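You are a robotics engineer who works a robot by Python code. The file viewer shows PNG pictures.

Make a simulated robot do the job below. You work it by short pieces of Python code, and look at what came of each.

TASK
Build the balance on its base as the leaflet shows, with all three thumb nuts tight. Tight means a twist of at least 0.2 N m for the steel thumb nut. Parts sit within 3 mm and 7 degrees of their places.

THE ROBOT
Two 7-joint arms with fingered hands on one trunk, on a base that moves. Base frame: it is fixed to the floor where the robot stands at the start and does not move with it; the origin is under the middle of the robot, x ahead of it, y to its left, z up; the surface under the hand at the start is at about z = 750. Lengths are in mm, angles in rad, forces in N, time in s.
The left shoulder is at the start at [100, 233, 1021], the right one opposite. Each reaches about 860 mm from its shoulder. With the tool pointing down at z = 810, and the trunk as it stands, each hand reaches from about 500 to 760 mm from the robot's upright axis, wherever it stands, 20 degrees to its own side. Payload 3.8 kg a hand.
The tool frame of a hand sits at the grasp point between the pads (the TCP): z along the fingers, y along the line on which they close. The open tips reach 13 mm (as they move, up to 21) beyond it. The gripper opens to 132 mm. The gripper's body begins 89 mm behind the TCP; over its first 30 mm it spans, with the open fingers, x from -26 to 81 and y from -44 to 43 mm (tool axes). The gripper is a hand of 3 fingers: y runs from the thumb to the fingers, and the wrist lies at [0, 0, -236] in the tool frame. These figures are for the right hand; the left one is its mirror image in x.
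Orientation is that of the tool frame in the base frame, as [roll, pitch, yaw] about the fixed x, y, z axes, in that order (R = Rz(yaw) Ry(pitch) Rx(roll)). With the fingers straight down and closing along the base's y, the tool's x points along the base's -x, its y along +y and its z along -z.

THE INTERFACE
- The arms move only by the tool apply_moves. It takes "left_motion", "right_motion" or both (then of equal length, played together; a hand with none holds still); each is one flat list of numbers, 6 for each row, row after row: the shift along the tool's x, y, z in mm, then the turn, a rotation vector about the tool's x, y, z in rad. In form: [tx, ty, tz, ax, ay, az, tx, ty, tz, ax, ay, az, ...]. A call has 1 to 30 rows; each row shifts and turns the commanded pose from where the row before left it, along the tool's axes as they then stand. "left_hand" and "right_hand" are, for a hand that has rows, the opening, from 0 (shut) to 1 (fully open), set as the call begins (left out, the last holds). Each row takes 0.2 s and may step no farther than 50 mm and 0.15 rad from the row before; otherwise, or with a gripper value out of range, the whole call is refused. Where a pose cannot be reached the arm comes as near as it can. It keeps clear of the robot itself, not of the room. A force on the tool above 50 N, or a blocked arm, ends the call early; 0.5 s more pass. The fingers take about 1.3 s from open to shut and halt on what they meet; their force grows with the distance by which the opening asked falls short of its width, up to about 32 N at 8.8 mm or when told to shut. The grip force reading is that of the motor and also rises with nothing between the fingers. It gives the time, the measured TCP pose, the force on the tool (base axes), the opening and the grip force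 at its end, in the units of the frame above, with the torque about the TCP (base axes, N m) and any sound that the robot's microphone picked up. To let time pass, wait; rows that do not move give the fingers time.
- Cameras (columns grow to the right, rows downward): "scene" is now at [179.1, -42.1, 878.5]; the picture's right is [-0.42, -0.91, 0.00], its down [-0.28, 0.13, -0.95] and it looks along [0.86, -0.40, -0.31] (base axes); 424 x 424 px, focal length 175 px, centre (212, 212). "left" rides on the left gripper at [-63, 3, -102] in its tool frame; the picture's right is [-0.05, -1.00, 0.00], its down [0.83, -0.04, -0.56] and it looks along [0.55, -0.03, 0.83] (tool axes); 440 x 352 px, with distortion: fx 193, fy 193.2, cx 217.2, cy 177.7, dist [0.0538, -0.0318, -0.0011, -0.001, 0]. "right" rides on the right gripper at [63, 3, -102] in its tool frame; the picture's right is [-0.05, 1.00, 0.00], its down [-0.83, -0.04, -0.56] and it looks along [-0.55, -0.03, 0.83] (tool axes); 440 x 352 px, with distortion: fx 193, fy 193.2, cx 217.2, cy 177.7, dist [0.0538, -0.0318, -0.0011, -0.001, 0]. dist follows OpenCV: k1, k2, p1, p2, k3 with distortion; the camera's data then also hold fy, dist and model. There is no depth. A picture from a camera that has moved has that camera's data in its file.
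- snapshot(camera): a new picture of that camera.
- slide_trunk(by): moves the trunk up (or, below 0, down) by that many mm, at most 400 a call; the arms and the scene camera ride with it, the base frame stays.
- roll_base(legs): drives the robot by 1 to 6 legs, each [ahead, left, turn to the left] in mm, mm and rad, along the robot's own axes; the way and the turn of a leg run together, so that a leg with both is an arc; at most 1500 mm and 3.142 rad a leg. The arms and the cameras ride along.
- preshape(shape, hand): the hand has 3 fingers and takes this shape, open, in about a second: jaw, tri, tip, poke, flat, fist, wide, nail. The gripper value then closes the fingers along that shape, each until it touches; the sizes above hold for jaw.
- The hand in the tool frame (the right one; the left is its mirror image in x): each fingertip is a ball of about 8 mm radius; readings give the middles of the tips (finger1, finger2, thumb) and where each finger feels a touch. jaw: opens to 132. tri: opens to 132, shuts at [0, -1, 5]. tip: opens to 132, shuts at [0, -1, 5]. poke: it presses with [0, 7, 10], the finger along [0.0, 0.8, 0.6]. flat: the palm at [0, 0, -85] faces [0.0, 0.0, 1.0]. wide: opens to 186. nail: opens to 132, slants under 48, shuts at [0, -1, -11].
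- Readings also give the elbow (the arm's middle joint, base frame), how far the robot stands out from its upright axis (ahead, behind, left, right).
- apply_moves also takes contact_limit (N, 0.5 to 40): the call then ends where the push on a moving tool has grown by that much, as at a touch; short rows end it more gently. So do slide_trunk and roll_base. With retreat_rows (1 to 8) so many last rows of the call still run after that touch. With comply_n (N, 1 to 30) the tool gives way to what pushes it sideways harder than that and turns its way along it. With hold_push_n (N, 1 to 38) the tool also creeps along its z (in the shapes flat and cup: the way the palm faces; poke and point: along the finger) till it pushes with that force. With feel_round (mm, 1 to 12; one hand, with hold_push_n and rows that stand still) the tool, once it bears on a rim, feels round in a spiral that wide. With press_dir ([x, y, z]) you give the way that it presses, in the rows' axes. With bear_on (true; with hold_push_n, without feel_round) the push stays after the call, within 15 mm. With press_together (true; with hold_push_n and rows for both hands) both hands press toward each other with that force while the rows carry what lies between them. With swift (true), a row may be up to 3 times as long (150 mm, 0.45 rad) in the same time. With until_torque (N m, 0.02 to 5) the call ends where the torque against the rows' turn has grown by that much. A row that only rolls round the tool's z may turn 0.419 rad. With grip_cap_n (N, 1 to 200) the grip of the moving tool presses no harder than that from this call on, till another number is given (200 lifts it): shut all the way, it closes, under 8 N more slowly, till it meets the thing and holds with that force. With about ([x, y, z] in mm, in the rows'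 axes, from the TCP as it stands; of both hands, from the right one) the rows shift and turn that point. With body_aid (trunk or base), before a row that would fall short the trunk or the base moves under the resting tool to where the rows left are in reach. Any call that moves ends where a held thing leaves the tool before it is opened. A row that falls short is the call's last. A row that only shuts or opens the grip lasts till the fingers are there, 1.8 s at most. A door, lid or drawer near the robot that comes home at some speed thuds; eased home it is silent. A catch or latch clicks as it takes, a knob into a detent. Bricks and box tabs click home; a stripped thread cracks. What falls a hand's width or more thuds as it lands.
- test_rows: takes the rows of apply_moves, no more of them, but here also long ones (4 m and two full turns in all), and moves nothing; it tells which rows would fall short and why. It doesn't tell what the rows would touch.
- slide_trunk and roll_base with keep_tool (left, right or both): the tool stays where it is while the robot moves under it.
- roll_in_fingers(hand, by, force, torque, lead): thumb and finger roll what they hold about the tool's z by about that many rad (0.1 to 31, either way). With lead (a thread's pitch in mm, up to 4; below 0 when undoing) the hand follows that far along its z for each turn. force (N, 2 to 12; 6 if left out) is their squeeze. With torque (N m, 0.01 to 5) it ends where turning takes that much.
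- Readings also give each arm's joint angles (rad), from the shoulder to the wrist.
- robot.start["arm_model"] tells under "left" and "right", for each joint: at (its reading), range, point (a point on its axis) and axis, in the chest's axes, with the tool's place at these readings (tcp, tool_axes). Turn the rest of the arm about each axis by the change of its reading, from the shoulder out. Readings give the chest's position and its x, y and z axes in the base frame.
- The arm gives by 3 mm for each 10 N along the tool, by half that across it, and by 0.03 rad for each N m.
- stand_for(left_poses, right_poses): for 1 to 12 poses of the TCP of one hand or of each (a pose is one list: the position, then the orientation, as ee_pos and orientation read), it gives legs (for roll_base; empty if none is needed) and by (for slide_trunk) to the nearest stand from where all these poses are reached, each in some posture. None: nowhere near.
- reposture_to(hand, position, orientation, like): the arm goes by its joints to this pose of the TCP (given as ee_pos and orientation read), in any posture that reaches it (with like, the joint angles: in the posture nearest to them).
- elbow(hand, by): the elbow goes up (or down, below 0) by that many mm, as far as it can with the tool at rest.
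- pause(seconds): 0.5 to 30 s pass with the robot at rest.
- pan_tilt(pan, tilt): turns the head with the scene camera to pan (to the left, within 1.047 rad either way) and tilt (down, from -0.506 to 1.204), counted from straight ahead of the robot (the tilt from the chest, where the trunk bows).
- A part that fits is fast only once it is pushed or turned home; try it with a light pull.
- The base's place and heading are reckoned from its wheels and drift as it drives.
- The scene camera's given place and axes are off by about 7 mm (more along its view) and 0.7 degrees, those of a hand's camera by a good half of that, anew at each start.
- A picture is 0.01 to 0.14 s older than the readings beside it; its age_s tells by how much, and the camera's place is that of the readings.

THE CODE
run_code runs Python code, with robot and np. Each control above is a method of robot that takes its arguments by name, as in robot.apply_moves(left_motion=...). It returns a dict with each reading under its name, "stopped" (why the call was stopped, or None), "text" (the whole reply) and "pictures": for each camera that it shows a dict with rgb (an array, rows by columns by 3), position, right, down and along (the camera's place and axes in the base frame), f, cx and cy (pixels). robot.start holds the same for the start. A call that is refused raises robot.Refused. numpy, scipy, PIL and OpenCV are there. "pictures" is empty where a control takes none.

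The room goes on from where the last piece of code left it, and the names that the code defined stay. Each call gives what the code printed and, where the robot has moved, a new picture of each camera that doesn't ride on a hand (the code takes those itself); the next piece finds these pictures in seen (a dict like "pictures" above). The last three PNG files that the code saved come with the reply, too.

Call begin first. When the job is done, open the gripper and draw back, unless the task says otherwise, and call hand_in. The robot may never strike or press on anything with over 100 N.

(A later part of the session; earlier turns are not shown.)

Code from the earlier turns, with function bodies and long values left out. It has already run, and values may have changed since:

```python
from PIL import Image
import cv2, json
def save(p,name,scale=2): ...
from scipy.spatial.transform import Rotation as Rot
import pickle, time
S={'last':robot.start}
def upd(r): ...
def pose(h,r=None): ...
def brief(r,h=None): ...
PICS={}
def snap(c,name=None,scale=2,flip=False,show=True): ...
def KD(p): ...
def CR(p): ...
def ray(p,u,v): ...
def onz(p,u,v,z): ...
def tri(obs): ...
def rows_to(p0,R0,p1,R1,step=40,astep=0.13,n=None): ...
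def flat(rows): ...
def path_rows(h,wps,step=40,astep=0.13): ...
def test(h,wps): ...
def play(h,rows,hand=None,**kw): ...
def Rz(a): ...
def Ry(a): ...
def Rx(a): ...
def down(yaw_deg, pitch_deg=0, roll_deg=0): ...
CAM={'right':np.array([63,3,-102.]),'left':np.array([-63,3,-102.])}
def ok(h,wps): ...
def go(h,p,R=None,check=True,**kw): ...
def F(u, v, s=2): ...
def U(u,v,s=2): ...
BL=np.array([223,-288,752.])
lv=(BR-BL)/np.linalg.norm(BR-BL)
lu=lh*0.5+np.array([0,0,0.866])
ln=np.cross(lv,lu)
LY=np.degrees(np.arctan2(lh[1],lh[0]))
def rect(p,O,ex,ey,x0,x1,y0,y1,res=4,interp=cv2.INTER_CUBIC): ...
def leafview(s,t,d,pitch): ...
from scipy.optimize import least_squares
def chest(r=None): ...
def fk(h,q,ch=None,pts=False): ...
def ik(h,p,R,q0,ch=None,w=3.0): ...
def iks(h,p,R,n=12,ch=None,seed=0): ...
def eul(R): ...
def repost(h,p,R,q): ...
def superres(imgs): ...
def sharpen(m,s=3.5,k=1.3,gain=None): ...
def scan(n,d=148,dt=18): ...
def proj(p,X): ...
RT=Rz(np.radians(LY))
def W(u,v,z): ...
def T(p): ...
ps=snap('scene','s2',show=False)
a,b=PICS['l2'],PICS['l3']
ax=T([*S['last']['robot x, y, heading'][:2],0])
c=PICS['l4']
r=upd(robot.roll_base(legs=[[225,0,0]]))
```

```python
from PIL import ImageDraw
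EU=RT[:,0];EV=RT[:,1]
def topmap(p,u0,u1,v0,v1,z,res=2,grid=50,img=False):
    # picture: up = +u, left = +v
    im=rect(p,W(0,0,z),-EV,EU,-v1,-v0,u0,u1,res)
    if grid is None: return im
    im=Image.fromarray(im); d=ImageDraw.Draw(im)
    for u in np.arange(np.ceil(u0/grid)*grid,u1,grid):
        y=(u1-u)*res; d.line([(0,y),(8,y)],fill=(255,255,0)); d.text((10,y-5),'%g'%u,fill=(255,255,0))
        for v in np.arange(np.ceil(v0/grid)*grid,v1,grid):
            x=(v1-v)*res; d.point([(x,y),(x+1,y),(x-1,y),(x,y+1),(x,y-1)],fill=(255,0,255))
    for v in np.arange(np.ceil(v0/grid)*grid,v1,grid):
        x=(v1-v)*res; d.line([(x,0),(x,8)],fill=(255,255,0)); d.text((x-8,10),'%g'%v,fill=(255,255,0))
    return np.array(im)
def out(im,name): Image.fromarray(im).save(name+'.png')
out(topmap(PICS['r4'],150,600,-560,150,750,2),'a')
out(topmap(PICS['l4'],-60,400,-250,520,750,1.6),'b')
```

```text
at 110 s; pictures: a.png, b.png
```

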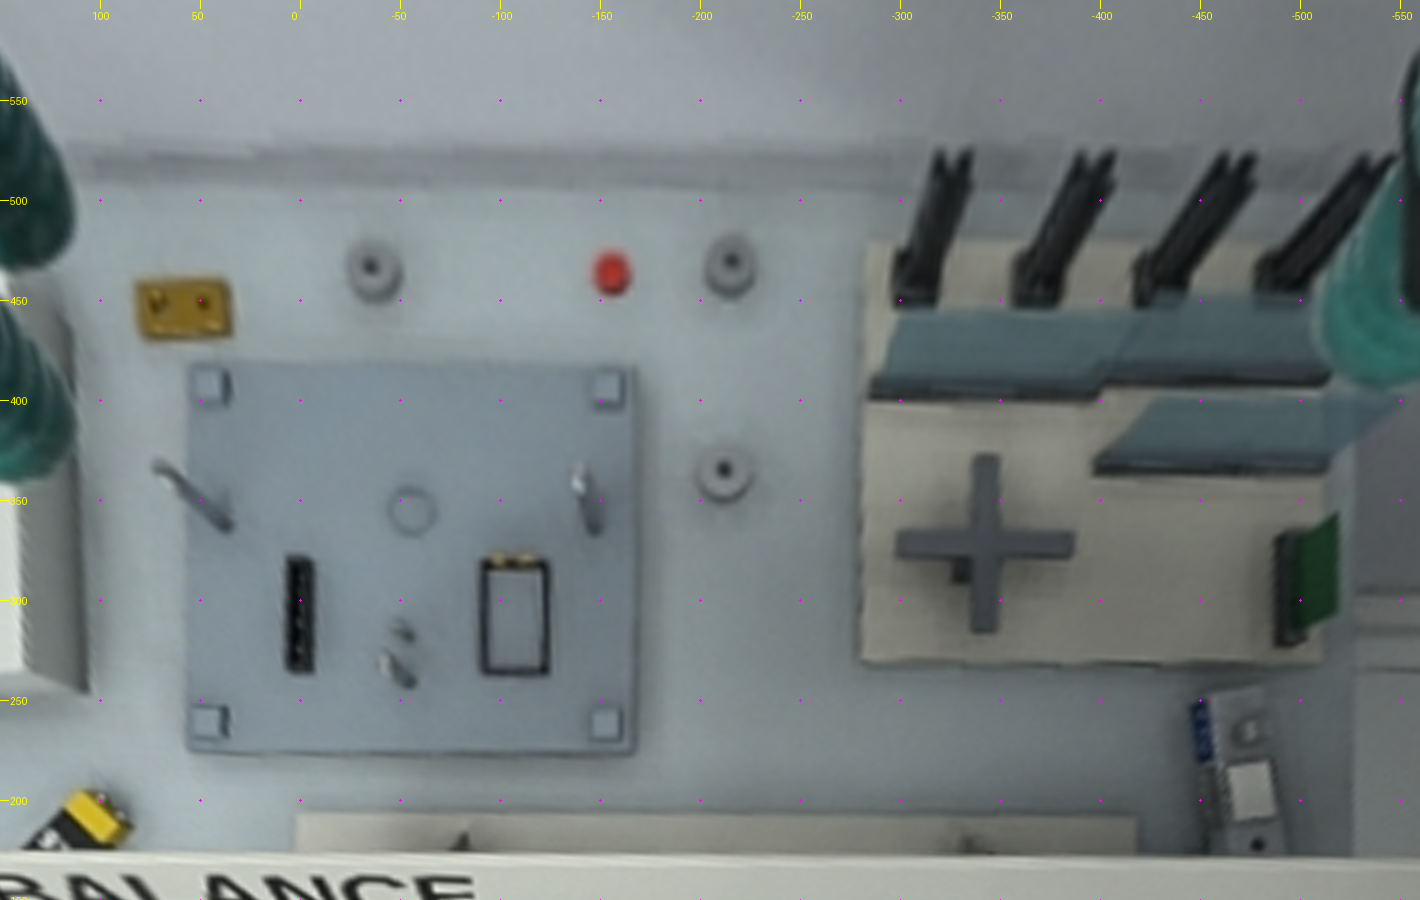

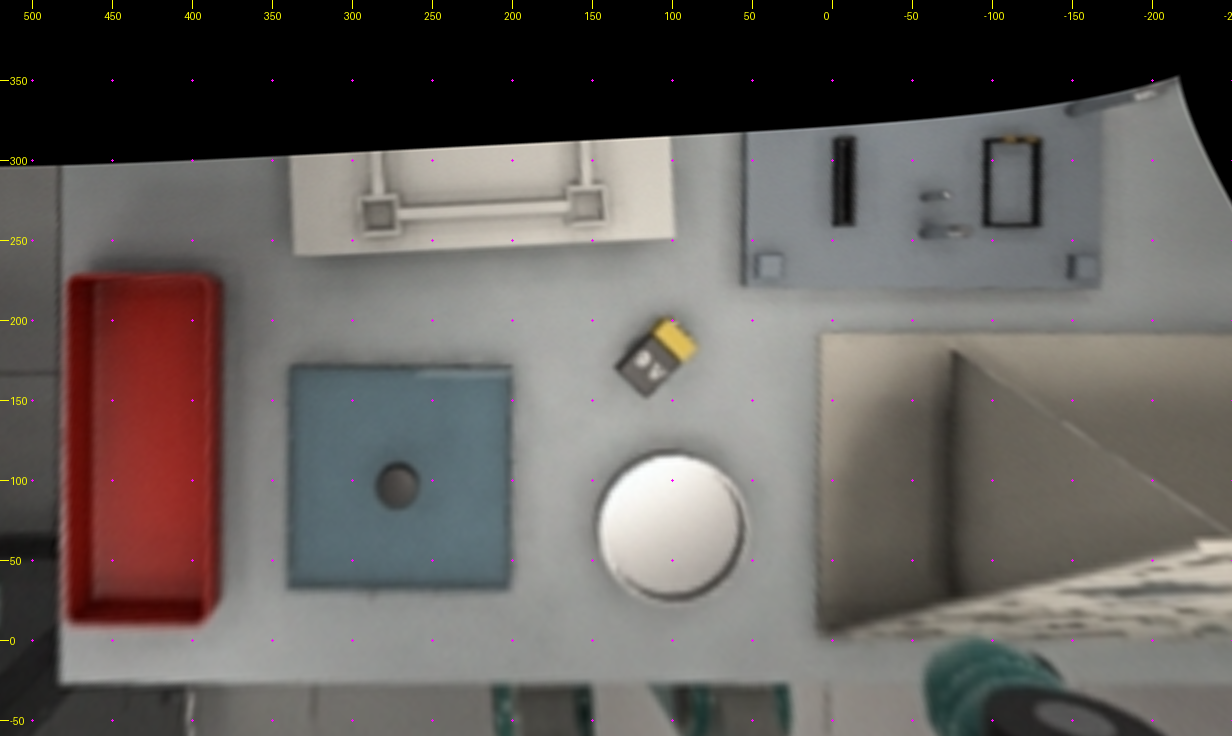

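```python
def chest_at(u,v,lvl=0,yaw=0):
    x,z,pt={0:(-12,1180,8.6),-50:(20,1128,17.5),-100:(42,1075,24),-165:(51,1012,31.8)}[lvl]
    Rr=Rz(np.radians(LY+yaw)); return W(u,v,0)+Rr@np.array([x,0,z]),Rr@Ry(np.radians(pt))
def leafdist(P):
    P=np.atleast_2d(P)-BL; s=np.clip(P@lv,0,420);t=np.clip(P@lu,0,297)
    return np.linalg.norm(P-s[:,None]*lv-t[:,None]*lu,axis=1)
def armclear(h,q,ch=None):
    p,R,P=fk(h,q,ch,True); a=np.linspace(0,1,12)[:,None]
    segs=[(P[1],P[3]),(P[3],P[5]),(P[5],p-R[:,2]*89)]
    return [round(float(leafdist(A+(B-A)*a).min())) for A,B in segs]
QR=np.array([2.237,1.167,-1.42,1.897,1.828,-1.542,-0.335]); QL=np.array([1.876,1.068,-1.143,1.759,-1.196,1.799,-0.398])
for ub in [-200,-170,-150]:
  for lvl in [0,-50]:
    ch=chest_at(ub,50,lvl)
    for nm,h,t in [('stop','right',(462,-155,762)),('nut','right',(460,-38,762)),('spacerL','left',(444,57,762)),('ring','right',(341,-56,770)),('stud','right',(257,-56,770))]:
        q,e,m=ik(h,W(*t),down(LY),QR if h=='right' else QL,ch,w=1)
        print(ub,lvl,nm,'err %.0f'%e,q,armclear(h,q,ch))
```

```text
-200 0 stop err 31 [ 1.416  0.296 -1.3    0.191  1.543 -1.209 -1.413] [86, 79, 276]
-200 0 nut err 42 [ 1.479  0.132 -1.48   0.191  1.674 -1.176 -1.231] [88, 78, 261]
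-200 0 spacerL err 49 [ 1.516  0.015 -1.576  0.191 -1.398  1.158 -1.106] [201, 167, 252]
-200 0 ring err 0 [ 1.37   0.538 -1.404  1.107  1.428 -1.264 -0.71 ] [92, 78, 193]
-200 0 stud err 0 [ 1.352  0.701 -1.488  1.558  1.352 -1.23  -0.396] [106, 65, 109]
-200 -50 stop err 0 [ 1.578  0.516 -1.224  0.533  1.459 -1.37  -1.235] [59, 59, 314]
-200 -50 nut err 5 [ 1.701  0.187 -1.431  0.194  1.656 -1.329 -1.224] [61, 61, 306]
-200 -50 spacerL err 12 [ 1.727  0.06  -1.361  0.191 -1.581  1.325 -1.092] [180, 168, 289]
-200 -50 ring err 0 [ 1.622  0.736 -1.469  1.412  1.501 -1.287 -0.537] [85, 83, 193]
-200 -50 stud err 0 [ 1.614  0.857 -1.521  1.796  1.418 -1.259 -0.257] [93, 73, 109]
-170 0 stop err 8 [ 1.412  0.293 -1.345  0.192  1.591 -1.242 -1.411] [85, 85, 304]
-170 0 nut err 20 [ 1.473  0.12  -1.474  0.191  1.668 -1.213 -1.221] [85, 84, 288]
-170 0 spacerL err 27 [ 1.506 -0.002 -1.506  0.191 -1.473  1.2   -1.089] [194, 173, 274]
-170 0 ring err 0 [ 1.363  0.609 -1.44   1.289  1.408 -1.248 -0.589] [97, 90, 193]
-170 0 stud err 0 [ 1.344  0.739 -1.51   1.687  1.312 -1.227 -0.296] [105, 75, 109]
-170 -50 stop err 0 [ 1.557  0.687 -1.334  0.896  1.524 -1.332 -1.034] [71, 79, 314]
-170 -50 nut err 0 [ 1.628  0.422 -1.335  0.73   1.491 -1.354 -0.924] [68, 83, 312]
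-170 -50 spacerL err 0 [ 1.732  0.231 -1.533  0.584 -1.465  1.297 -0.865] [238, 219, 301]
-170 -50 ring err 0 [ 1.62   0.788 -1.489  1.56   1.475 -1.273 -0.434] [93, 99, 193]
-170 -50 stud err 0 [ 1.61   0.883 -1.538  1.913  1.381 -1.257 -0.16 ] [98, 85, 109]
-150 0 stop err 0 [ 1.333  0.438 -1.189  0.535  1.386 -1.295 -1.226] [83, 83, 314]
-150 0 nut err 5 [ 1.464  0.111 -1.421  0.193  1.613 -1.243 -1.212] [88, 88, 306]
-150 0 spacerL err 13 [ 1.498 -0.014 -1.453  0.191 -1.53   1.229 -1.077] [191, 177, 288]
-150 0 ring err 0 [ 1.363  0.648 -1.466  1.395  1.394 -1.235 -0.514] [104, 101, 193]
-150 0 stud err 0 [ 1.338  0.759 -1.525  1.767  1.284 -1.228 -0.23 ] [107, 81, 109]
-150 -50 stop err 0 [ 1.549  0.762 -1.367  1.058  1.529 -1.311 -0.943] [78, 92, 314]
-150 -50 nut err 0 [ 1.623  0.506 -1.385  0.923  1.509 -1.334 -0.81 ] [77, 102, 312]
-150 -50 spacerL err 0 [ 1.736  0.326 -1.564  0.813 -1.475  1.268 -0.728] [271, 245, 301]
-150 -50 ring err 0 [ 1.617  0.816 -1.501  1.652  1.456 -1.267 -0.367] [97, 110, 193]
-150 -50 stud err 0 [ 1.607  0.897 -1.551  1.987  1.354 -1.257 -0.095] [101, 93, 109]
at 110 s; pictures: none, as the robot has not moved
```

```python
def basepose():
    x,y,a=S['last']['robot x, y, heading']; t=T([x,y,0]); return t[0],t[1],np.degrees(a)-LY
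def drive_to(u,v,yaw=0,**kw):
    x,y,a=S['last']['robot x, y, heading']; d=Rz(a).T@(W(u,v,0)-np.array([x,y,0])); da=np.radians(LY+yaw)-a
    r=upd(robot.roll_base(legs=[[float(d[0]),float(d[1]),float(da)]],**kw))
    print('base',np.round(basepose(),1),r['stopped'],[l for l in r['text'].split('\n') if 'short' in l or 'bump' in l or 'sound' in l])
    return r
drive_to(-560,40); drive_to(-600,-200)
r=upd(robot.slide_trunk(by=-50)); print(T(r['chest position']),r['chest axes'],r['trunk travel left (down, up)'])
def Rn(roll): return down(LY,60)@Rz(np.radians(roll))
for h,s in [('right',260),('left',160)]:
    p=BL+lv*s+lu*170+ln*90
    for roll in [-120,0,120]:
        print(h,roll,ik(h,p,Rn(roll),np.array(S['last'][h+'_joint angles'])))
```

```text
base [-555.4   40.8    0.4] None []
base [-603.1 -206.5   -0.1] None []
[-580.972 -205.547 1130.8  ] [[0.9112, -0.239, -0.3354], [0.2537, 0.9673, 0.0], [0.3245, -0.0851, 0.9421]] [-425.0, 56.0]
right -120 (array([ 1.881,  0.805, -1.63 ,  1.973,  0.457, -1.399, -1.799]), np.float64(0.013131334956880408), np.float64(0.5399992344319158))
right 0 (array([ 1.774,  0.804, -1.502,  1.973,  0.415, -1.444,  0.197]), np.float64(0.015968154047655253), np.float64(0.5400214886187122))
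right 120 (array([ 1.296,  0.624, -0.917,  1.962,  0.145, -1.594,  1.778]), np.float64(0.029805602147757043), np.float64(0.41285304614243046))
left -120 (array([ 1.85 ,  0.789, -1.589,  1.963, -2.692,  1.427,  2.364]), np.float64(0.051682789280688084), np.float64(0.1701432860731451))
left 0 (array([ 2.051,  0.762, -1.829,  1.961, -2.617,  1.33 ,  0.454]), np.float64(0.04010534187422357), np.float64(0.2457149756858663))
left 120 (array([ 2.077,  0.755, -1.86 ,  1.96 , -2.608,  1.317, -1.616]), np.float64(0.038610992805844006), np.float64(0.25454828563110876))
at 117 s; pictures: scene
```

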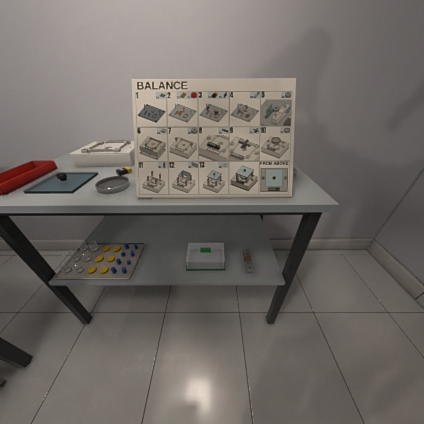

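```python
CAL={'right':[],'left':[]}
def calrun(h,s0,lst):
    for roll,ds,dt,d,pit,yw in lst:
        R=down(LY+yw,pit)@Rz(np.radians(roll)); p=BL+lv*(s0+ds)+lu*(170+dt)+ln*d
        try: go(h,p,R,quiet=True)
        except RuntimeError: continue
        r=upd(robot.pause(seconds=0.6))
        q=robot.snapshot(camera=h)['pictures'][h]; q['tcp']=pose(h); q['tips']=r[h+'_fingertips']; CAL[h].append(q)
lst=[(0,0,0,120,40,0),(0,0,0,70,60,0),(45,0,0,70,60,0),(90,-20,0,70,60,0),(120,-20,0,90,60,0),(90,0,0,130,50,-15),(30,0,20,130,60,20),(0,-40,30,100,30,0),(-45,0,0,70,60,0),(-90,0,0,70,60,0),(-130,0,0,70,60,0),(-130,0,0,130,45,0),(-80,-20,20,120,55,20),(-20,0,0,150,65,-20),(0,30,0,110,45,0)]
calrun('right',250,lst)
print(len(CAL['right']))
go('right',W(-130,-420,1080),down(LY,20))
out(np.vstack([np.hstack([q['rgb'] for q in CAL['right'][i:i+3]]) for i in (0,3,6,9)]),'a')
```

```text
right at [ 140.1 -522.4  953.9] err 6.4 mm 0.011 rad F [0.3, 0.1, -0.2] w 131.7 gf 0.2
right at [ 185.8 -537.1  936.8] err 3.2 mm 0.003 rad F [0.1, 0.8, -0.3] w 131.7 gf 0.1
right at [ 132.1 -525.6  963.4] err 3.1 mm 0.002 rad F [0.3, 0.2, -0.2] w 131.7 gf 0.1
right at [ 184.9 -538.6  936.6] err 3.5 mm 0.007 rad F [-0.8, 0.2, 0.1] w 131.7 gf 0.0
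15
right at [  -8.  -660.5 1079.7] err 1.7 mm 0.008 rad F [-0.9, 1.1, -0.3] w 131.8 gf 0.0
at 153 s; pictures: scene, a.png
```

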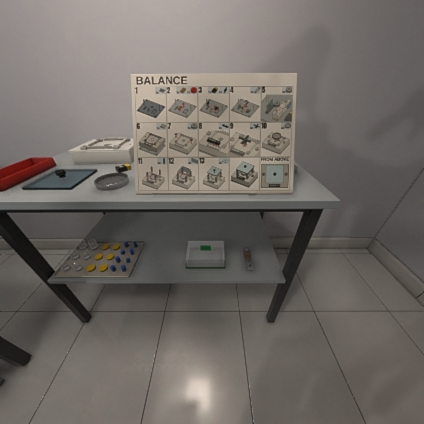

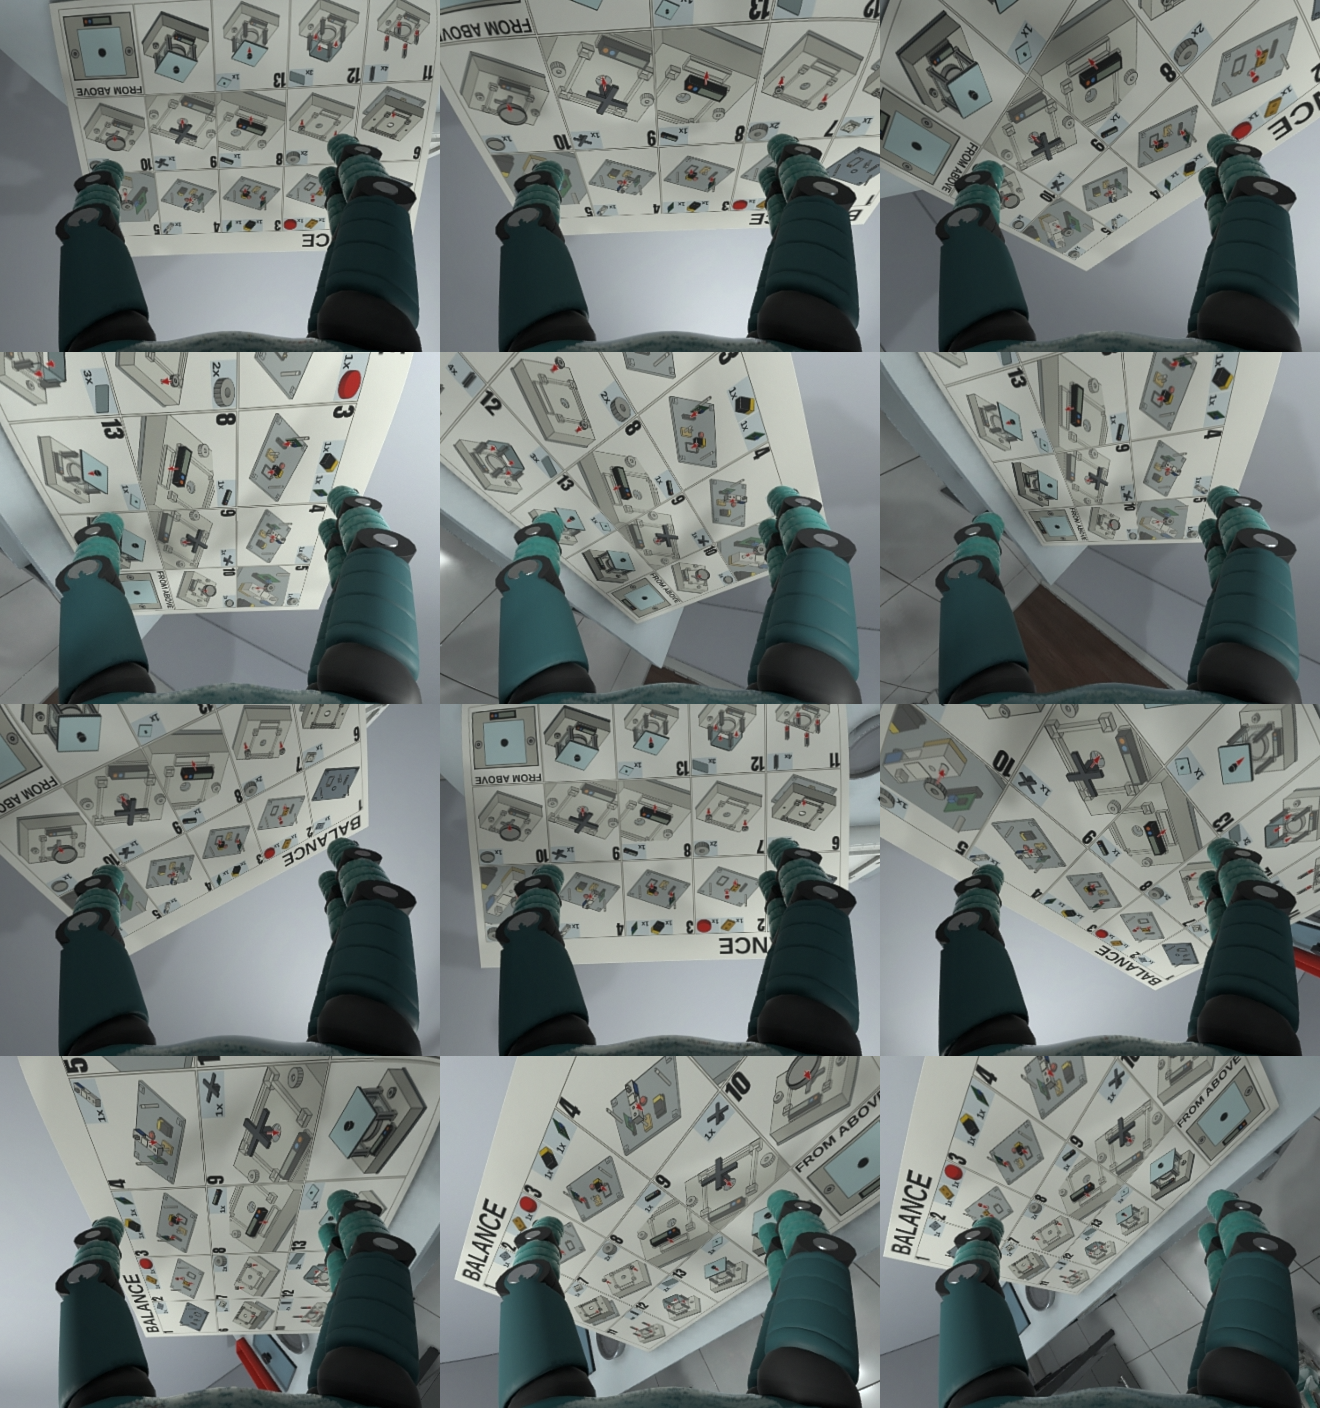

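```python
calrun('left',170,[(-a,-b,c,d,e,-f) for a,b,c,d,e,f in lst])
print(len(CAL['left']))
go('left',W(-130,20,1080),down(LY,20))
out(np.vstack([np.hstack([q['rgb'] for q in CAL['left'][i:i+3]]) for i in (0,3,6,9)]),'a')
pickle.dump(CAL,open('cal.pkl','wb'))
```

```text
left at [ 205.6 -461.7  931.4] err 4.4 mm 0.005 rad F [0.5, 0.2, -0.4] w 131.9 gf 0.1
left at [ 139.1 -440.7  976.7] err 3.3 mm 0.004 rad F [-0.1, -0.6, -0.7] w 131.9 gf 0.0
15
left at [ 100.3 -235.  1078.4] err 2.7 mm 0.008 rad F [-0.2, 0.0, 0.1] w 131.9 gf 0.1
at 191 s; pictures: scene, a.png
```

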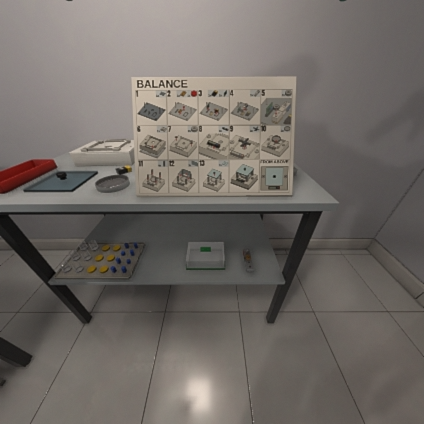

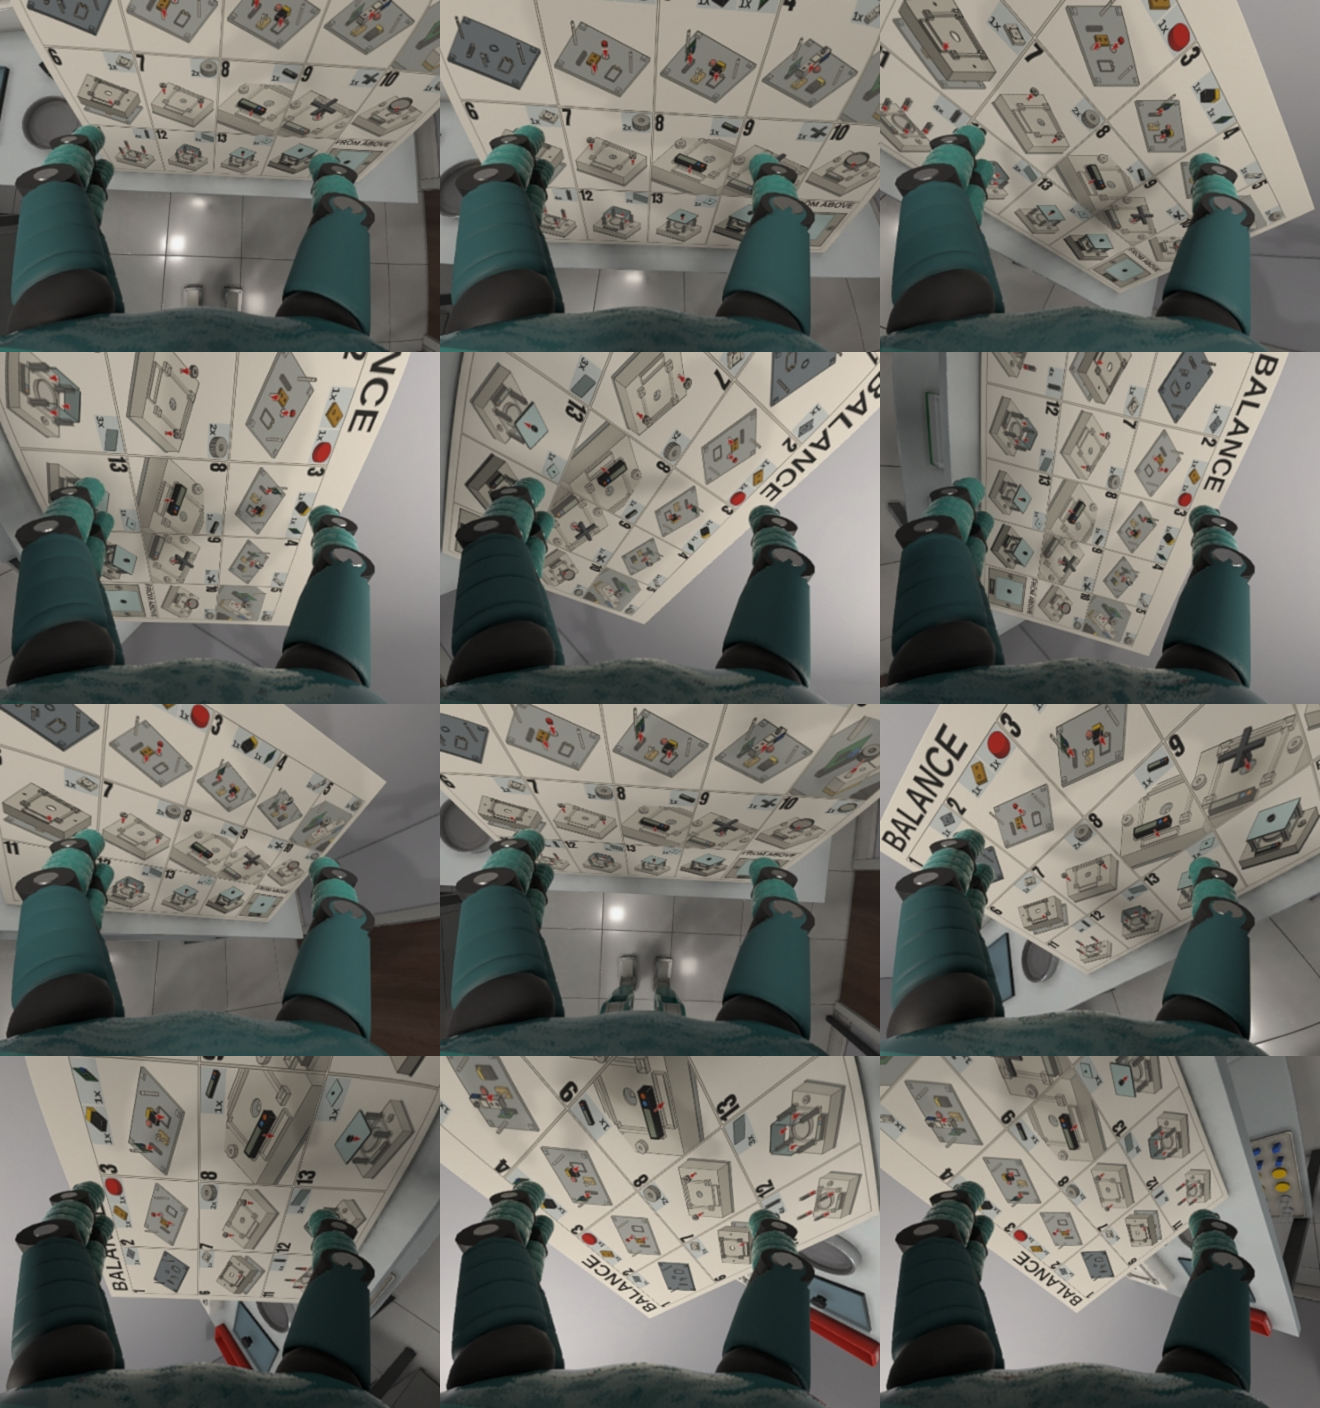

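```python
DC={'right':np.zeros(6),'left':np.zeros(6)}
def corr(q,h,d=None):
    d=DC[h] if d is None else d
    R=CR(q); R2=R@Rot.from_rotvec(d[3:]).as_matrix()
    o=dict(q); o['position']=np.array(q['position'])+R@d[:3]; o['right'],o['down'],o['along']=R2.T; return o
MASK={}
for h in CAL:
    st=np.array([q['rgb'] for q in CAL[h]]).astype(float)
    teal=((st[...,1]-st[...,0])>8).mean(0)>0.7; dark=(st.mean(-1)<55).mean(0)>0.8
    m=(teal|dark).astype(np.uint8); m=cv2.morphologyEx(m,cv2.MORPH_CLOSE,np.ones((15,15),np.uint8)); m=cv2.morphologyEx(m,cv2.MORPH_OPEN,np.ones((3,3),np.uint8)); MASK[h]=1-cv2.dilate(m,np.ones((9,9),np.uint8))
    MASK[h][:3]=0;MASK[h][-25:]=0;MASK[h][:,:3]=0;MASK[h][:,-3:]=0
def gray(im): 
    g=cv2.cvtColor(im,cv2.COLOR_RGB2GRAY).astype(np.float32); return cv2.GaussianBlur(g,(0,0),1.2)
PL=[BL.copy(),lv.copy(),lu.copy()]
def observe(search):
    rs=[]
    for h in CAL:
        for q in CAL[h]:
            c=corr(q,h); im=rect(c,*PL,0,420,0,297,2)
            m=dict(c); m['rgb']=MASK[h]*255; mk=rect(m,*PL,0,420,0,297,2,cv2.INTER_NEAREST)>0
            rs.append((h,q,c,gray(im),mk))
    obs=[];pts=[];hw=20
    ref_ids=[7,0,13,15+13,15+1]
    used=[]
    for ri in ref_ids:
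        g,mk=rs[ri][3],rs[ri][4]; me=cv2.erode(mk.astype(np.uint8),np.ones((2*hw+1,2*hw+1),np.uint8),borderValue=0)
        me[:45]=0;me[-45:]=0;me[:,:45]=0;me[:,-45:]=0
        for x,y in cv2.goodFeaturesToTrack(g,120,0.05,28,mask=me,blockSize=15)[:,0].astype(int):
            if any(abs(x-a)<24 and abs(y-b)<24 for a,b in used): continue
            used.append((x,y)); t=g[y-hw:y+hw+1,x-hw:x+hw+1]; o=[]
            for j,(h,q,c,g2,m2) in enumerate(rs):
                w=hw+search
                if y-w<0 or x-w<0 or y+w+1>g2.shape[0] or x+w+1>g2.shape[1]: continue
                if not m2[y-hw-4:y+hw+5,x-hw-4:x+hw+5].all(): continue
                cc=cv2.matchTemplate(g2[y-w:y+w+1,x-w:x+w+1],t,cv2.TM_CCOEFF_NORMED); _,mx,_,(ix,iy)=cv2.minMaxLoc(cc)
                if mx<0.85 or ix in(0,2*search) or iy in (0,2*search): continue
                sp=lambda a,b,c:0.5*(a-c)/(a-2*b+c)
                X=(x+ix-search+sp(*cc[iy,ix-1:ix+2]))/2; Y=297-(y+iy-search+sp(*cc[iy-1:iy+2,ix]))/2
                o.append((j,*proj(c,PL[0]+X*PL[1]+Y*PL[2])[0]))
            if len(o)>=4:
                for e in o: obs.append((len(pts),*e))
                pts.append((x/2,297-y/2))
    return rs,np.array(obs),np.array(pts)
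def solve(rs,obs,pts):
    pi=obs[:,0].astype(int);ii=obs[:,1].astype(int)
    n0=np.cross(PL[1],PL[2])
    dirs=np.zeros((len(obs),3))
    for j,r_ in enumerate(rs):
        s=ii==j
        if s.any():
            K,D=KD(r_[1]); x=cv2.undistortPoints(obs[s,2:].reshape(-1,1,2).copy(),K,D)[:,0]; dirs[s]=np.c_[x,np.ones(len(x))]
    def res(z,full=False):
        d={'right':z[:6],'left':z[6:12]}; Rp=Rot.from_rotvec(PL[1]*z[13]+PL[2]*z[14]).as_matrix(); n=Rp@n0; O_=PL[0]+n0*z[12]
        X=np.zeros((len(obs),3));wt=np.zeros(len(obs))
        for j,r_ in enumerate(rs):
            s=ii==j; c=corr(r_[1],r_[0],d[r_[0]]); dd=dirs[s]@np.array([c['right'],c['down'],c['along']])
            t=((O_-c['position'])@n)/(dd@n); X[s]=c['position']+dd*t[:,None]; wt[s]=150/t
        M=np.array([np.bincount(pi,X[:,k]*wt**2) for k in range(3)]).T/np.bincount(pi,wt**2)[:,None]
        e=(X-M[pi])@np.array([PL[1],PL[2]]).T
        if full: return e,[O_,Rp@PL[1],Rp@PL[2]]
        return (e*wt[:,None]).ravel()
    s=least_squares(res,np.r_[DC['right'],DC['left'],0,0,0],loss='soft_l1',f_scale=0.4,x_scale=[1,1,1,.01,.01,.01]*2+[1,.01,.01])
    e,pl=res(s.x,True); return s.x,e,pl,ii
for it,se in enumerate([22,8]):
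    rs,obs,pts=observe(se); z,e,pl,ii=solve(rs,obs,pts)
    DC['right']=z[:6];DC['left']=z[6:12];PL=pl
    print(len(obs),len(pts),z,'rms',np.sqrt((e**2).mean()),np.median(np.abs(e)))
for j in range(len(rs)): print(j,(ii==j).sum(),e[ii==j].mean(0),e[ii==j].std(0))
```

```text
2766 153 [-2.334 -0.084 -4.779 -0.    -0.003 -0.     3.566  4.274 -5.12  -0.003  0.004  0.001  3.222 -0.003 -0.005] rms 0.7830412904992408 0.4927383487855287
2753 148 [-2.317 -0.099 -4.758 -0.    -0.003 -0.     3.593  4.259 -5.103 -0.003  0.004  0.001  0.019 -0.    -0.   ] rms 0.7475600584058053 0.4991071543152158
0 121 [-0.865 -0.977] [0.393 0.238]
1 65 [ 0.118 -0.071] [0.263 0.13 ]
2 69 [ 0.694 -0.098] [0.191 0.254]
3 82 [-0.038 -1.043] [0.191 0.177]
4 97 [0.262 0.003] [0.455 0.466]
5 79 [ 0.279 -0.135] [0.255 0.209]
6 87 [-0.341  0.646] [0.195 0.275]
7 115 [ 0.94  -0.089] [0.351 0.284]
8 77 [ 0.675 -0.923] [0.358 0.219]
9 95 [-0.896  0.033] [0.597 0.422]
10 95 [-1.023 -0.764] [0.314 0.196]
11 111 [1.196 0.737] [0.279 0.468]
12 98 [ 0.174 -0.247] [0.243 0.247]
13 73 [ 0.274 -0.148] [0.122 0.164]
14 91 [-0.656  0.281] [0.203 0.127]
15 101 [ 1.363 -0.813] [0.143 0.198]
16 85 [0.437 1.024] [0.136 0.232]
17 91 [-0.801  0.108] [0.182 0.203]
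18 90 [1.002 0.051] [0.373 0.267]
19 85 [-0.234 -0.028] [0.221 0.257]
20 131 [0.155 0.192] [0.212 0.19 ]
21 106 [-0.769  1.711] [0.433 0.35 ]
22 100 [-0.282  1.274] [0.485 0.642]
23 81 [-0.568 -0.556] [0.435 0.242]
24 69 [0.205 0.592] [0.281 0.285]
25 70 [-0.209  0.044] [0.203 0.236]
26 86 [-0.64   0.547] [0.171 0.132]
27 106 [-0.081  0.176] [0.25  0.289]
28 100 [-1.331  0.335] [0.242 0.205]
29 97 [ 0.582 -0.655] [0.339 0.173]
at 191 s; pictures: none, as the robot has not moved
```

```python
pi=obs[:,0].astype(int);ii=obs[:,1].astype(int)
P2=pts.copy()
Rl=np.array([PL[1],PL[2],np.cross(PL[1],PL[2])]).T
poses={}
for it in range(25):
    acc=np.zeros((len(pts),2));wa=np.zeros(len(pts));errs=[]
    for j,r_ in enumerate(rs):
        s=ii==j;K,D=KD(r_[1]); X=np.c_[P2[pi[s]],np.zeros(s.sum())]
        c=r_[2]; Rc=CR(c); R0=Rc.T@Rl; t0=Rc.T@(PL[0]-c['position'])
        okk,rv,tv=cv2.solvePnP(X,obs[s,2:].copy(),K,D,Rot.from_matrix(R0).as_rotvec().reshape(3,1),t0.reshape(3,1).copy(),True)
        uv,_=cv2.projectPoints(X,rv,tv,K,D); er=np.linalg.norm(uv[:,0]-obs[s,2:],axis=1); errs.append(np.median(er))
        g=er<max(0.5,3*np.median(er)); okk,rv,tv=cv2.solvePnP(X[g],obs[s,2:][g].copy(),K,D,rv,tv,True)
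        Rm=Rot.from_rotvec(rv.ravel()).as_matrix(); C=-Rm.T@tv.ravel(); poses[j]=(C,Rm.T)
        x=cv2.undistortPoints(obs[s,2:].reshape(-1,1,2).copy(),K,D)[:,0]; dd=np.c_[x,np.ones(len(x))]@Rm; t=-C[2]/dd[:,2]
        w=g/t**2; np.add.at(acc,pi[s],(C[:2]+dd[:,:2]*t[:,None])*w[:,None]); np.add.at(wa,pi[s],w)
    P2=acc/wa[:,None]
print('px err',np.round(errs,2))
def res2(z,full=False):
    d={'right':z[:6],'left':z[6:12]}; Rw=Rot.from_rotvec(z[15:18]).as_matrix()@Rl; Ow=PL[0]+z[12:15]; o=[]
    for j,r_ in enumerate(rs):
        c=corr(r_[1],r_[0],d[r_[0]]); C,Rc=poses[j]; Cw=Ow+Rw@C*(1+z[18]); Rcw=Rw@Rc
        dR=Rcw@CR(c).T; tp=r_[1]['tcp'][0]
        o.append(np.r_[Cw+dR@(tp-c['position'])-tp,Rot.from_matrix(dR).as_rotvec()*200])
    return np.array(o) if full else np.ravel(o)
s=least_squares(res2,np.r_[DC['right'],DC['left'],np.zeros(7)],x_scale=[1,1,1,.01,.01,.01]*3+[.01])
print(s.x); E=res2(s.x,True); print(E); print(E.std(0))
J=s.jac; print(np.sqrt(np.diag(np.linalg.inv(J.T@J)))*E.std())
for h in CAL:
    print(h,np.array([np.r_[q['tcp'][1].T@(q['position']-q['tcp'][0]),q['tcp'][1].T@q['along']] for q in CAL[h]])[:4])
```

```text
code27:17: RuntimeWarning: invalid value encountered in divide
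  P2=acc/wa[:,None]
Traceback (most recent call last):
  File "code27", line 13, in <module>
    g=er<max(0.5,3*np.median(er)); okk,rv,tv=cv2.solvePnP(X[g],obs[s,2:][g].copy(),K,D,rv,tv,True)
                                             ~~~~~~~~~~~~^^^^^^^^^^^^^^^^^^^^^^^^^^^^^^^^^^^^^^^^^
cv2.error: OpenCV(4.12.0) /io/opencv/modules/calib3d/src/solvepnp.cpp:835: error: (-215:Assertion failed) ( (npoints >= 4) || (npoints == 3 && flags == SOLVEPNP_ITERATIVE && useExtrinsicGuess) || (npoints >= 3 && flags == SOLVEPNP_SQPNP) ) && npoints == std::max(ipoints.checkVector(2, CV_32F), ipoints.checkVector(2, CV_64F)) in function 'solvePnPGeneric'
at 191 s; pictures: none, as the robot has not moved
```

```python
P2=pts.copy()
for it in range(25):
    acc=np.zeros((len(pts),2));wa=np.zeros(len(pts));errs=[]
    for j,r_ in enumerate(rs):
        s=ii==j;K,D=KD(r_[1]); X=np.c_[P2[pi[s]],np.zeros(s.sum())]
        c=r_[2]; Rc=CR(c); R0=Rc.T@Rl; t0=Rc.T@(PL[0]-c['position'])
        okk,rv,tv=cv2.solvePnP(X,obs[s,2:].copy(),K,D,Rot.from_matrix(R0).as_rotvec().reshape(3,1),t0.reshape(3,1).copy(),True)
        uv,_=cv2.projectPoints(X,rv,tv,K,D); er=np.linalg.norm(uv[:,0]-obs[s,2:],axis=1); errs.append(np.median(er))
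        g=er<max(0.5,3*np.median(er)); okk,rv,tv=cv2.solvePnP(X[g],obs[s,2:][g].copy(),K,D,rv,tv,True)
        Rm=Rot.from_rotvec(rv.ravel()).as_matrix(); C=-Rm.T@tv.ravel(); poses[j]=(C,Rm.T)
        x=cv2.undistortPoints(obs[s,2:].reshape(-1,1,2).copy(),K,D)[:,0]; dd=np.c_[x,np.ones(len(x))]@Rm; t=-C[2]/dd[:,2]
        w=(g+0.01)/t**2; np.add.at(acc,pi[s],(C[:2]+dd[:,:2]*t[:,None])*w[:,None]); np.add.at(wa,pi[s],w)
    P2=acc/wa[:,None]
print('px err',np.round(errs,2))
def res2(z,full=False):
    d={'right':z[:6],'left':z[6:12]}; Rw=Rot.from_rotvec(z[15:18]).as_matrix()@Rl; Ow=PL[0]+z[12:15]; o=[]
    for j,r_ in enumerate(rs):
        c=corr(r_[1],r_[0],d[r_[0]]); C,Rc=poses[j]; Cw=Ow+Rw@C*(1+z[18]); Rcw=Rw@Rc
        dR=Rcw@CR(c).T; tp=r_[1]['tcp'][0]
        o.append(np.r_[Cw+dR@(tp-c['position'])-tp,Rot.from_matrix(dR).as_rotvec()*200])
    return np.array(o) if full else np.ravel(o)
s=least_squares(res2,np.r_[DC['right'],DC['left'],np.zeros(7)],x_scale=[1,1,1,.01,.01,.01]*3+[.01])
print(s.x); E=res2(s.x,True); print(E); print(E.std(0))
J=s.jac; print(np.sqrt(np.diag(np.linalg.inv(J.T@J)))*E.std())
for h in CAL:
    print(h,np.array([np.r_[q['tcp'][1].T@(q['position']-q['tcp'][0]),q['tcp'][1].T@q['along']] for q in CAL[h]])[:4])
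```

```text
px err [0.06 0.11 0.08 0.08 0.08 0.09 0.08 0.04 0.1  0.08 0.07 0.07 0.07 0.08 0.06 0.07 0.09 0.09 0.1  0.1  0.07 0.07 0.09 0.09 0.1  0.1  0.07 0.06 0.09 0.07]
[-2.656  0.729 -5.645  0.001 -0.002  0.001  3.874  4.813 -5.681 -0.002  0.002  0.002 -0.108  1.421  0.185  0.    -0.004  0.001  0.002]
[[-0.211 -0.794  1.063  0.005  0.18  -0.212]
 [ 0.067  0.305  0.19  -0.107  0.38  -0.157]
 [-0.048  0.822  0.089  0.223 -0.342  0.125]
 [ 0.392  0.022  1.227  0.263 -0.113  0.152]
 [ 0.947 -0.263 -1.133 -0.366  0.002 -0.129]
 [-0.204  0.522  0.409 -0.008  0.093  0.042]
 [-0.587  0.094 -0.665  0.18  -0.343 -0.41 ]
 [-0.187  0.67   0.141  0.478 -0.031  0.209]
 [ 0.012  0.539  0.846 -0.138 -0.176 -0.178]
 [ 1.007 -0.321 -0.355 -0.207  0.386  0.116]
 [ 0.567 -1.05   0.187  0.256 -0.071 -0.068]
 [-0.312  1.007 -0.268 -0.214  0.057  0.542]
 [ 0.162  0.123  0.276  0.172 -0.1    0.2  ]
 [ 0.423 -0.067  0.347  0.101  0.147 -0.241]
 [-0.491 -0.469 -0.298 -0.168  0.061 -0.145]
 [ 0.779  1.245  0.618 -0.008  0.106  0.056]
 [-0.306  0.668 -0.65  -0.012  0.094 -0.109]
 [-0.094 -0.613 -0.197 -0.226 -0.172 -0.294]
 [ 0.322  0.397 -0.102  0.382 -0.175  0.367]
 [ 0.447 -0.47  -0.103 -0.257  0.176 -0.087]
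 [ 0.126  0.015 -0.403  0.026  0.002  0.211]
 [-1.404 -0.044 -0.44  -0.12   0.268  0.04 ]
 [-0.909  0.001  0.106  0.263  0.302  0.02 ]
 [ 0.712 -0.584 -0.161  0.127 -0.136 -0.056]
 [-0.83   0.136  0.011 -0.002  0.018 -0.281]
 [ 0.282 -0.188 -0.217 -0.187 -0.366  0.058]
 [-0.498 -0.634 -0.327  0.088  0.327  0.112]
 [-0.76  -0.135  0.189  0.079 -0.075 -0.312]
 [-0.192 -1.136 -0.429  0.035 -0.081  0.015]
 [ 0.786  0.203  0.05   0.104  0.192  0.102]]
[0.577 0.573 0.499 0.198 0.202 0.208]
[0.159 0.232 0.364 0.001 0.001 0.001 0.155 0.23  0.365 0.001 0.001 0.001 0.377 0.397 0.462 0.001 0.    0.001 0.002]
right [[  62.422    3.16  -101.123   -0.555   -0.025    0.832]
 [  63.987    2.942 -100.767   -0.555   -0.029    0.831]
 [  61.912    1.735 -101.387   -0.553   -0.028    0.832]
 [  63.215    2.357 -101.003   -0.556   -0.029    0.831]]
left [[ -62.604    1.264 -102.097    0.555   -0.028    0.832]
 [ -64.226    2.039 -102.968    0.554   -0.028    0.832]
 [ -63.364    2.964 -102.622    0.554   -0.027    0.832]
 [ -62.316    2.273 -102.324    0.554   -0.029    0.832]]
at 191 s; pictures: none, as the robot has not moved
```

```python
NOM={}
for h in CAL:
    t=np.mean([q['tcp'][1].T@(q['position']-q['tcp'][0]) for q in CAL[h]],0)
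    Rm=Rot.from_matrix(np.array([q['tcp'][1].T@CR(q) for q in CAL[h]])).mean().as_matrix()
    NOM[h]=(CAM[h].copy(),Rm); print(h,t,np.std([q['tcp'][1].T@(q['position']-q['tcp'][0]) for q in CAL[h]],0),Rm.T)
def fuse(q,h,a=0.5):
    p,R=q['tcp']; t,Rm=NOM[h]
    R2=CR(q)@Rm.T; p2=np.array(q['position'])-R2@t
    return p*(1-a)+p2*a, Rot.from_rotvec(Rot.from_matrix(R2@R.T).as_rotvec()*a).as_matrix()@R
for a in [0,0.3,0.5,0.7,1]:
    def res3(z,full=False):
        d={'right':z[:6],'left':z[6:12]}; Rw=Rot.from_rotvec(z[15:18]).as_matrix()@Rl; Ow=PL[0]+z[12:15]; o=[]
        for j,r_ in enumerate(rs):
            h=r_[0]; p,R=fuse(r_[1],h,a); t,Rm=NOM[h]; pc=p+R@(t+Rm@d[h][:3]); Rc0=R@Rm@Rot.from_rotvec(d[h][3:]).as_matrix()
            C,Rc=poses[j]; Cw=Ow+Rw@C*(1+z[18]); dR=Rw@Rc@Rc0.T
            o.append(np.r_[Cw+dR@(p-pc)-p,Rot.from_matrix(dR).as_rotvec()*400])
        return np.array(o) if full else np.ravel(o)
    s=least_squares(res3,np.r_[DC['right'],DC['left'],np.zeros(7)],x_scale=[1,1,1,.01,.01,.01]*3+[.01])
    print(a,res3(s.x,True).std(0),s.x[:12],s.x[18])
    if a==0.5: ZC=s.x
```

```text
right [  63.109    3.374 -101.754] [1.007 0.856 0.859] [[-0.052  0.999 -0.   ]
 [-0.831 -0.043 -0.555]
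 [-0.554 -0.029  0.832]]
left [ -63.064    3.003 -102.736] [0.78  0.903 0.735] [[-0.052 -0.999 -0.   ]
 [ 0.831 -0.043 -0.555]
 [ 0.555 -0.029  0.832]]
0 [0.456 0.605 0.679 0.39  0.436 0.446] [-2.273  0.267 -5.347  0.001 -0.001  0.     3.789  5.092 -6.038 -0.002  0.003  0.002] 0.0022189970518153752
0.3 [0.344 0.469 0.487 0.292 0.379 0.369] [-2.417  0.41  -5.43   0.001 -0.001 -0.     3.788  5.014 -5.927 -0.002  0.003  0.001] 0.002185849849409999
0.5 [0.346 0.433 0.407 0.268 0.36  0.344] [-2.513  0.504 -5.486  0.001 -0.001 -0.     3.787  4.961 -5.853 -0.002  0.003  0.001] 0.0021637671771526376
0.7 [0.411 0.455 0.395 0.289 0.36  0.345] [-2.609  0.599 -5.542  0.001 -0.001 -0.     3.786  4.908 -5.779 -0.002  0.003  0.001] 0.0021417802241514203
1 [0.579 0.576 0.509 0.383 0.394 0.396] [-2.752  0.741 -5.625  0.001 -0.001 -0.001  3.785  4.83  -5.668 -0.002  0.003  0.001] 0.0021089200900047443
at 191 s; pictures: none, as the robot has not moved
```

```python
CT={}
for h,d in [('right',ZC[:6]),('left',ZC[6:12])]:
    t,Rm=NOM[h]; CT[h]=(t+Rm@d[:3],Rm@Rot.from_rotvec(d[3:]).as_matrix()); print(h,CT[h][0])
def setcam(q,h,p,R):
    q['tcp']=(p,R); q['position']=p+R@CT[h][0]; q['right'],q['down'],q['along']=(R@CT[h][1]).T; return q
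def rawshot(h):
    q=robot.snapshot(camera=h)['pictures'][h]; t,Rm=NOM[h]
    R2=CR(q)@Rm.T; return q,np.array(q['position'])-R2@t,R2
for i in range(5):
    r=upd(robot.apply_moves(right_motion=[0.]*6)); q,p2,R2=rawshot('right'); print('zero',r['right_ee_pos'],p2,r['clock'])
for i in range(4):
    r=upd(robot.pan_tilt(pan=0.01*(i%2),tilt=0.6)); q,p2,R2=rawshot('right'); print('head',r['right_ee_pos'],p2,r['clock'])
for i in range(3):
    r=upd(robot.pause(seconds=0.5)); q,p2,R2=rawshot('right'); print('pause',r['right_ee_pos'],p2,r['clock'])
print(r['text'])
```

```text
right [  65.754    0.627 -106.843]
left [ -62.322   -0.826 -109.623]
zero [-6.4, -659.8, 1079.6] [  -7.754 -660.058 1079.815] 191.6
zero [-6.4, -660.0, 1079.5] [  -7.762 -660.247 1079.7  ] 191.9
zero [-6.4, -659.9, 1079.5] [  -7.765 -660.147 1079.697] 192.2
zero [-6.4, -659.9, 1079.5] [  -7.766 -660.252 1079.697] 192.5
zero [-6.4, -660.0, 1079.5] [  -7.763 -660.253 1079.701] 192.8
head [-6.4, -660.0, 1079.5] [  -7.759 -660.254 1079.807] 193.8
head [-6.4, -660.0, 1079.5] [  -7.761 -660.253 1079.803] 194.8
head [-6.4, -660.0, 1079.5] [  -7.761 -660.253 1079.803] 195.8
head [-6.4, -660.0, 1079.5] [  -7.761 -660.253 1079.803] 196.8
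pause [-6.4, -660.0, 1079.5] [  -7.761 -660.253 1079.803] 197.3
pause [-6.4, -660.0, 1079.5] [  -7.761 -660.253 1079.803] 197.9
pause [-6.4, -660.0, 1079.5] [  -7.759 -660.254 1079.807] 198.4
clock: 198.4
left_ee_pos: [100.6, -235.5, 1078.2]
left_orientation: [-3.136, 0.344, 2.892]
left_force: [-1.1, 0.2, 0.5]
left_mean force: [-0.34, 0.23, -0.48]
left_torque: [-0.01, -0.02, 0.03]
left_grip_width: 131.9
left_grip_force: 0.0
left_shape: jaw
left_fingertips: [[-12.9, 74.6, 4.6], [12.3, 73.9, 6.0], [0.2, -75.1, 4.0]]
left_joint angles: [2.253, 1.494, -1.459, 2.11, -1.401, 1.461, -0.456]
left_elbow: [-65.5, 70.0, 1273.2]
right_ee_pos: [-6.4, -660.0, 1079.5]
right_orientation: [-3.137, 0.346, 2.894]
right_force: [0.1, 0.3, -0.3]
right_mean force: [-0.22, 0.11, -0.2]
right_torque: [-0.01, 0.02, 0.0]
right_grip_width: 131.8
right_grip_force: 0.1
right_shape: jaw
right_fingertips: [[12.3, 74.1, 5.6], [-12.0, 74.3, 4.4], [-0.2, -75.3, 4.1]]
right_joint angles: [1.861, 1.356, -0.942, 2.087, 1.642, -1.7, -0.398]
right_elbow: [-263.4, -861.8, 1217.9]
trunk travel left (down, up): [-425.0, 56.0]
robot x, y, heading: [-412.7, -337.6, -0.255]
stands out: [510.0, 280.0, 551.0, 539.0]
chest position: [-389.6, -343.1, 1129.2]
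chest axes: [[0.9091, -0.2384, -0.3417], [0.2537, 0.9673, 0.0], [0.3305, -0.0867, 0.9398]]
head pan, tilt: [0.009, 0.6]
at 198 s; pictures: scene
```

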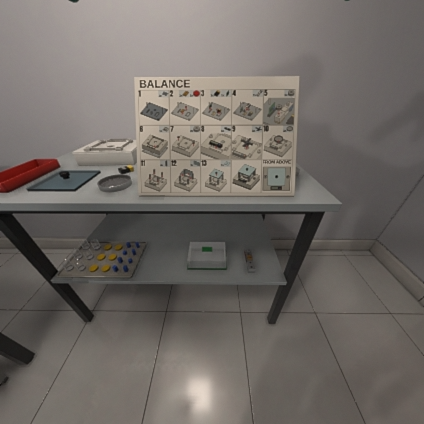

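```python
R=down(LY,60); p=BL+lv*250+lu*170+ln*70
go('right',p+ln*50,down(LY,40)); go('right',p,R); robot.pause(seconds=0.8)
q0,p2,R2=rawshot('right'); setcam(q0,'right',p2,R2)
def g_(q): 
    c=dict(q0); c['rgb']=q['rgb']; return gray(rect(c,*PL,200,300,110,200,4))
G0=g_(q0); tot=np.zeros(2)
for dx,dy in [(0,0),(0.5,0),(0.5,0),(0.5,0),(-0.5,0),(-1,0),(0,0.5),(0,0.5),(0,-0.5),(0,-1.5),(2,2),(-2,-1),(0,0)]:
    r=upd(robot.apply_moves(right_motion=[dx,dy,0,0,0,0]+[0]*12)); tot+=(dx,dy)
    q,p2,R2=rawshot('right'); Wm=np.eye(2,3,dtype=np.float32)
    _,Wm=cv2.findTransformECC(G0,g_(q),Wm,cv2.MOTION_TRANSLATION,(3,100,1e-6),None,1)
    print(tot,np.array([-Wm[1,2],Wm[0,2]])/4,R.T@(pose('right')[0]-p),R.T@(p2-p))
go('right',p+ln*50,down(LY,40));go('right',W(-130,-420,1080),down(LY,20))
```

```text
right at [ 141.8 -528.8  959. ] err 3.5 mm 0.009 rad F [-1.0, 0.4, -0.1] w 131.8 gf 0.0
right at [ 184.2 -535.8  935.8] err 1.6 mm 0.007 rad F [-0.3, 0.2, -0.3] w 131.8 gf 0.1
[0. 0.] [-0.057 -0.028] [-1.173  0.217 -0.928] [-1.013  0.12  -1.592]
[0.5 0. ] [-0.058  0.953] [-0.396  1.957 -1.474] [-0.389  0.993 -1.156]
[1. 0.] [0.831 1.006] [-0.289  2.906 -0.86 ] [-0.586  1.037  0.099]
[1.5 0. ] [0.913 1.052] [-0.141  2.978 -0.916] [-0.423  1.115  0.052]
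[1. 0.] [0.864 1.016] [-0.154  2.881 -0.894] [-0.515  1.109 -0.001]
[0. 0.] [-0.082  0.977] [-0.997 -0.008 -1.832] [-0.521  1.096 -1.401]
[0.  0.5] [-0.123  1.958] [-1.113  2.441 -2.032] [-1.251  2.304 -2.171]
[0. 1.] [-0.532  2.056] [-2.146  3.253 -0.843] [-0.883  2.406 -0.299]
[0.  0.5] [-0.646  0.907] [-2.429  0.27  -0.953] [-2.199  1.262 -0.942]
[ 0. -1.] [-0.572 -0.049] [-2.115  0.008 -0.097] [-2.221  0.113 -1.734]
[2. 1.] [1.303 1.372] [ 0.526  1.057 -1.27 ] [ 0.593  1.374 -1.886]
[0. 0.] [-0.025  0.489] [-1.845  0.795 -1.964] [-0.124  1.001 -1.593]
[0. 0.] [0.035 0.355] [-1.771  0.698 -1.893] [-0.04   0.867 -1.516]
right at [ 143.1 -525.   958.6] err 1.1 mm 0.013 rad F [-0.4, 0.2, 0.1] w 131.8 gf 0.1
right at [  -9.4 -661.3 1078. ] err 2.7 mm 0.010 rad F [-0.4, -0.3, -0.8] w 131.8 gf 0.0
at 214 s; pictures: scene
```

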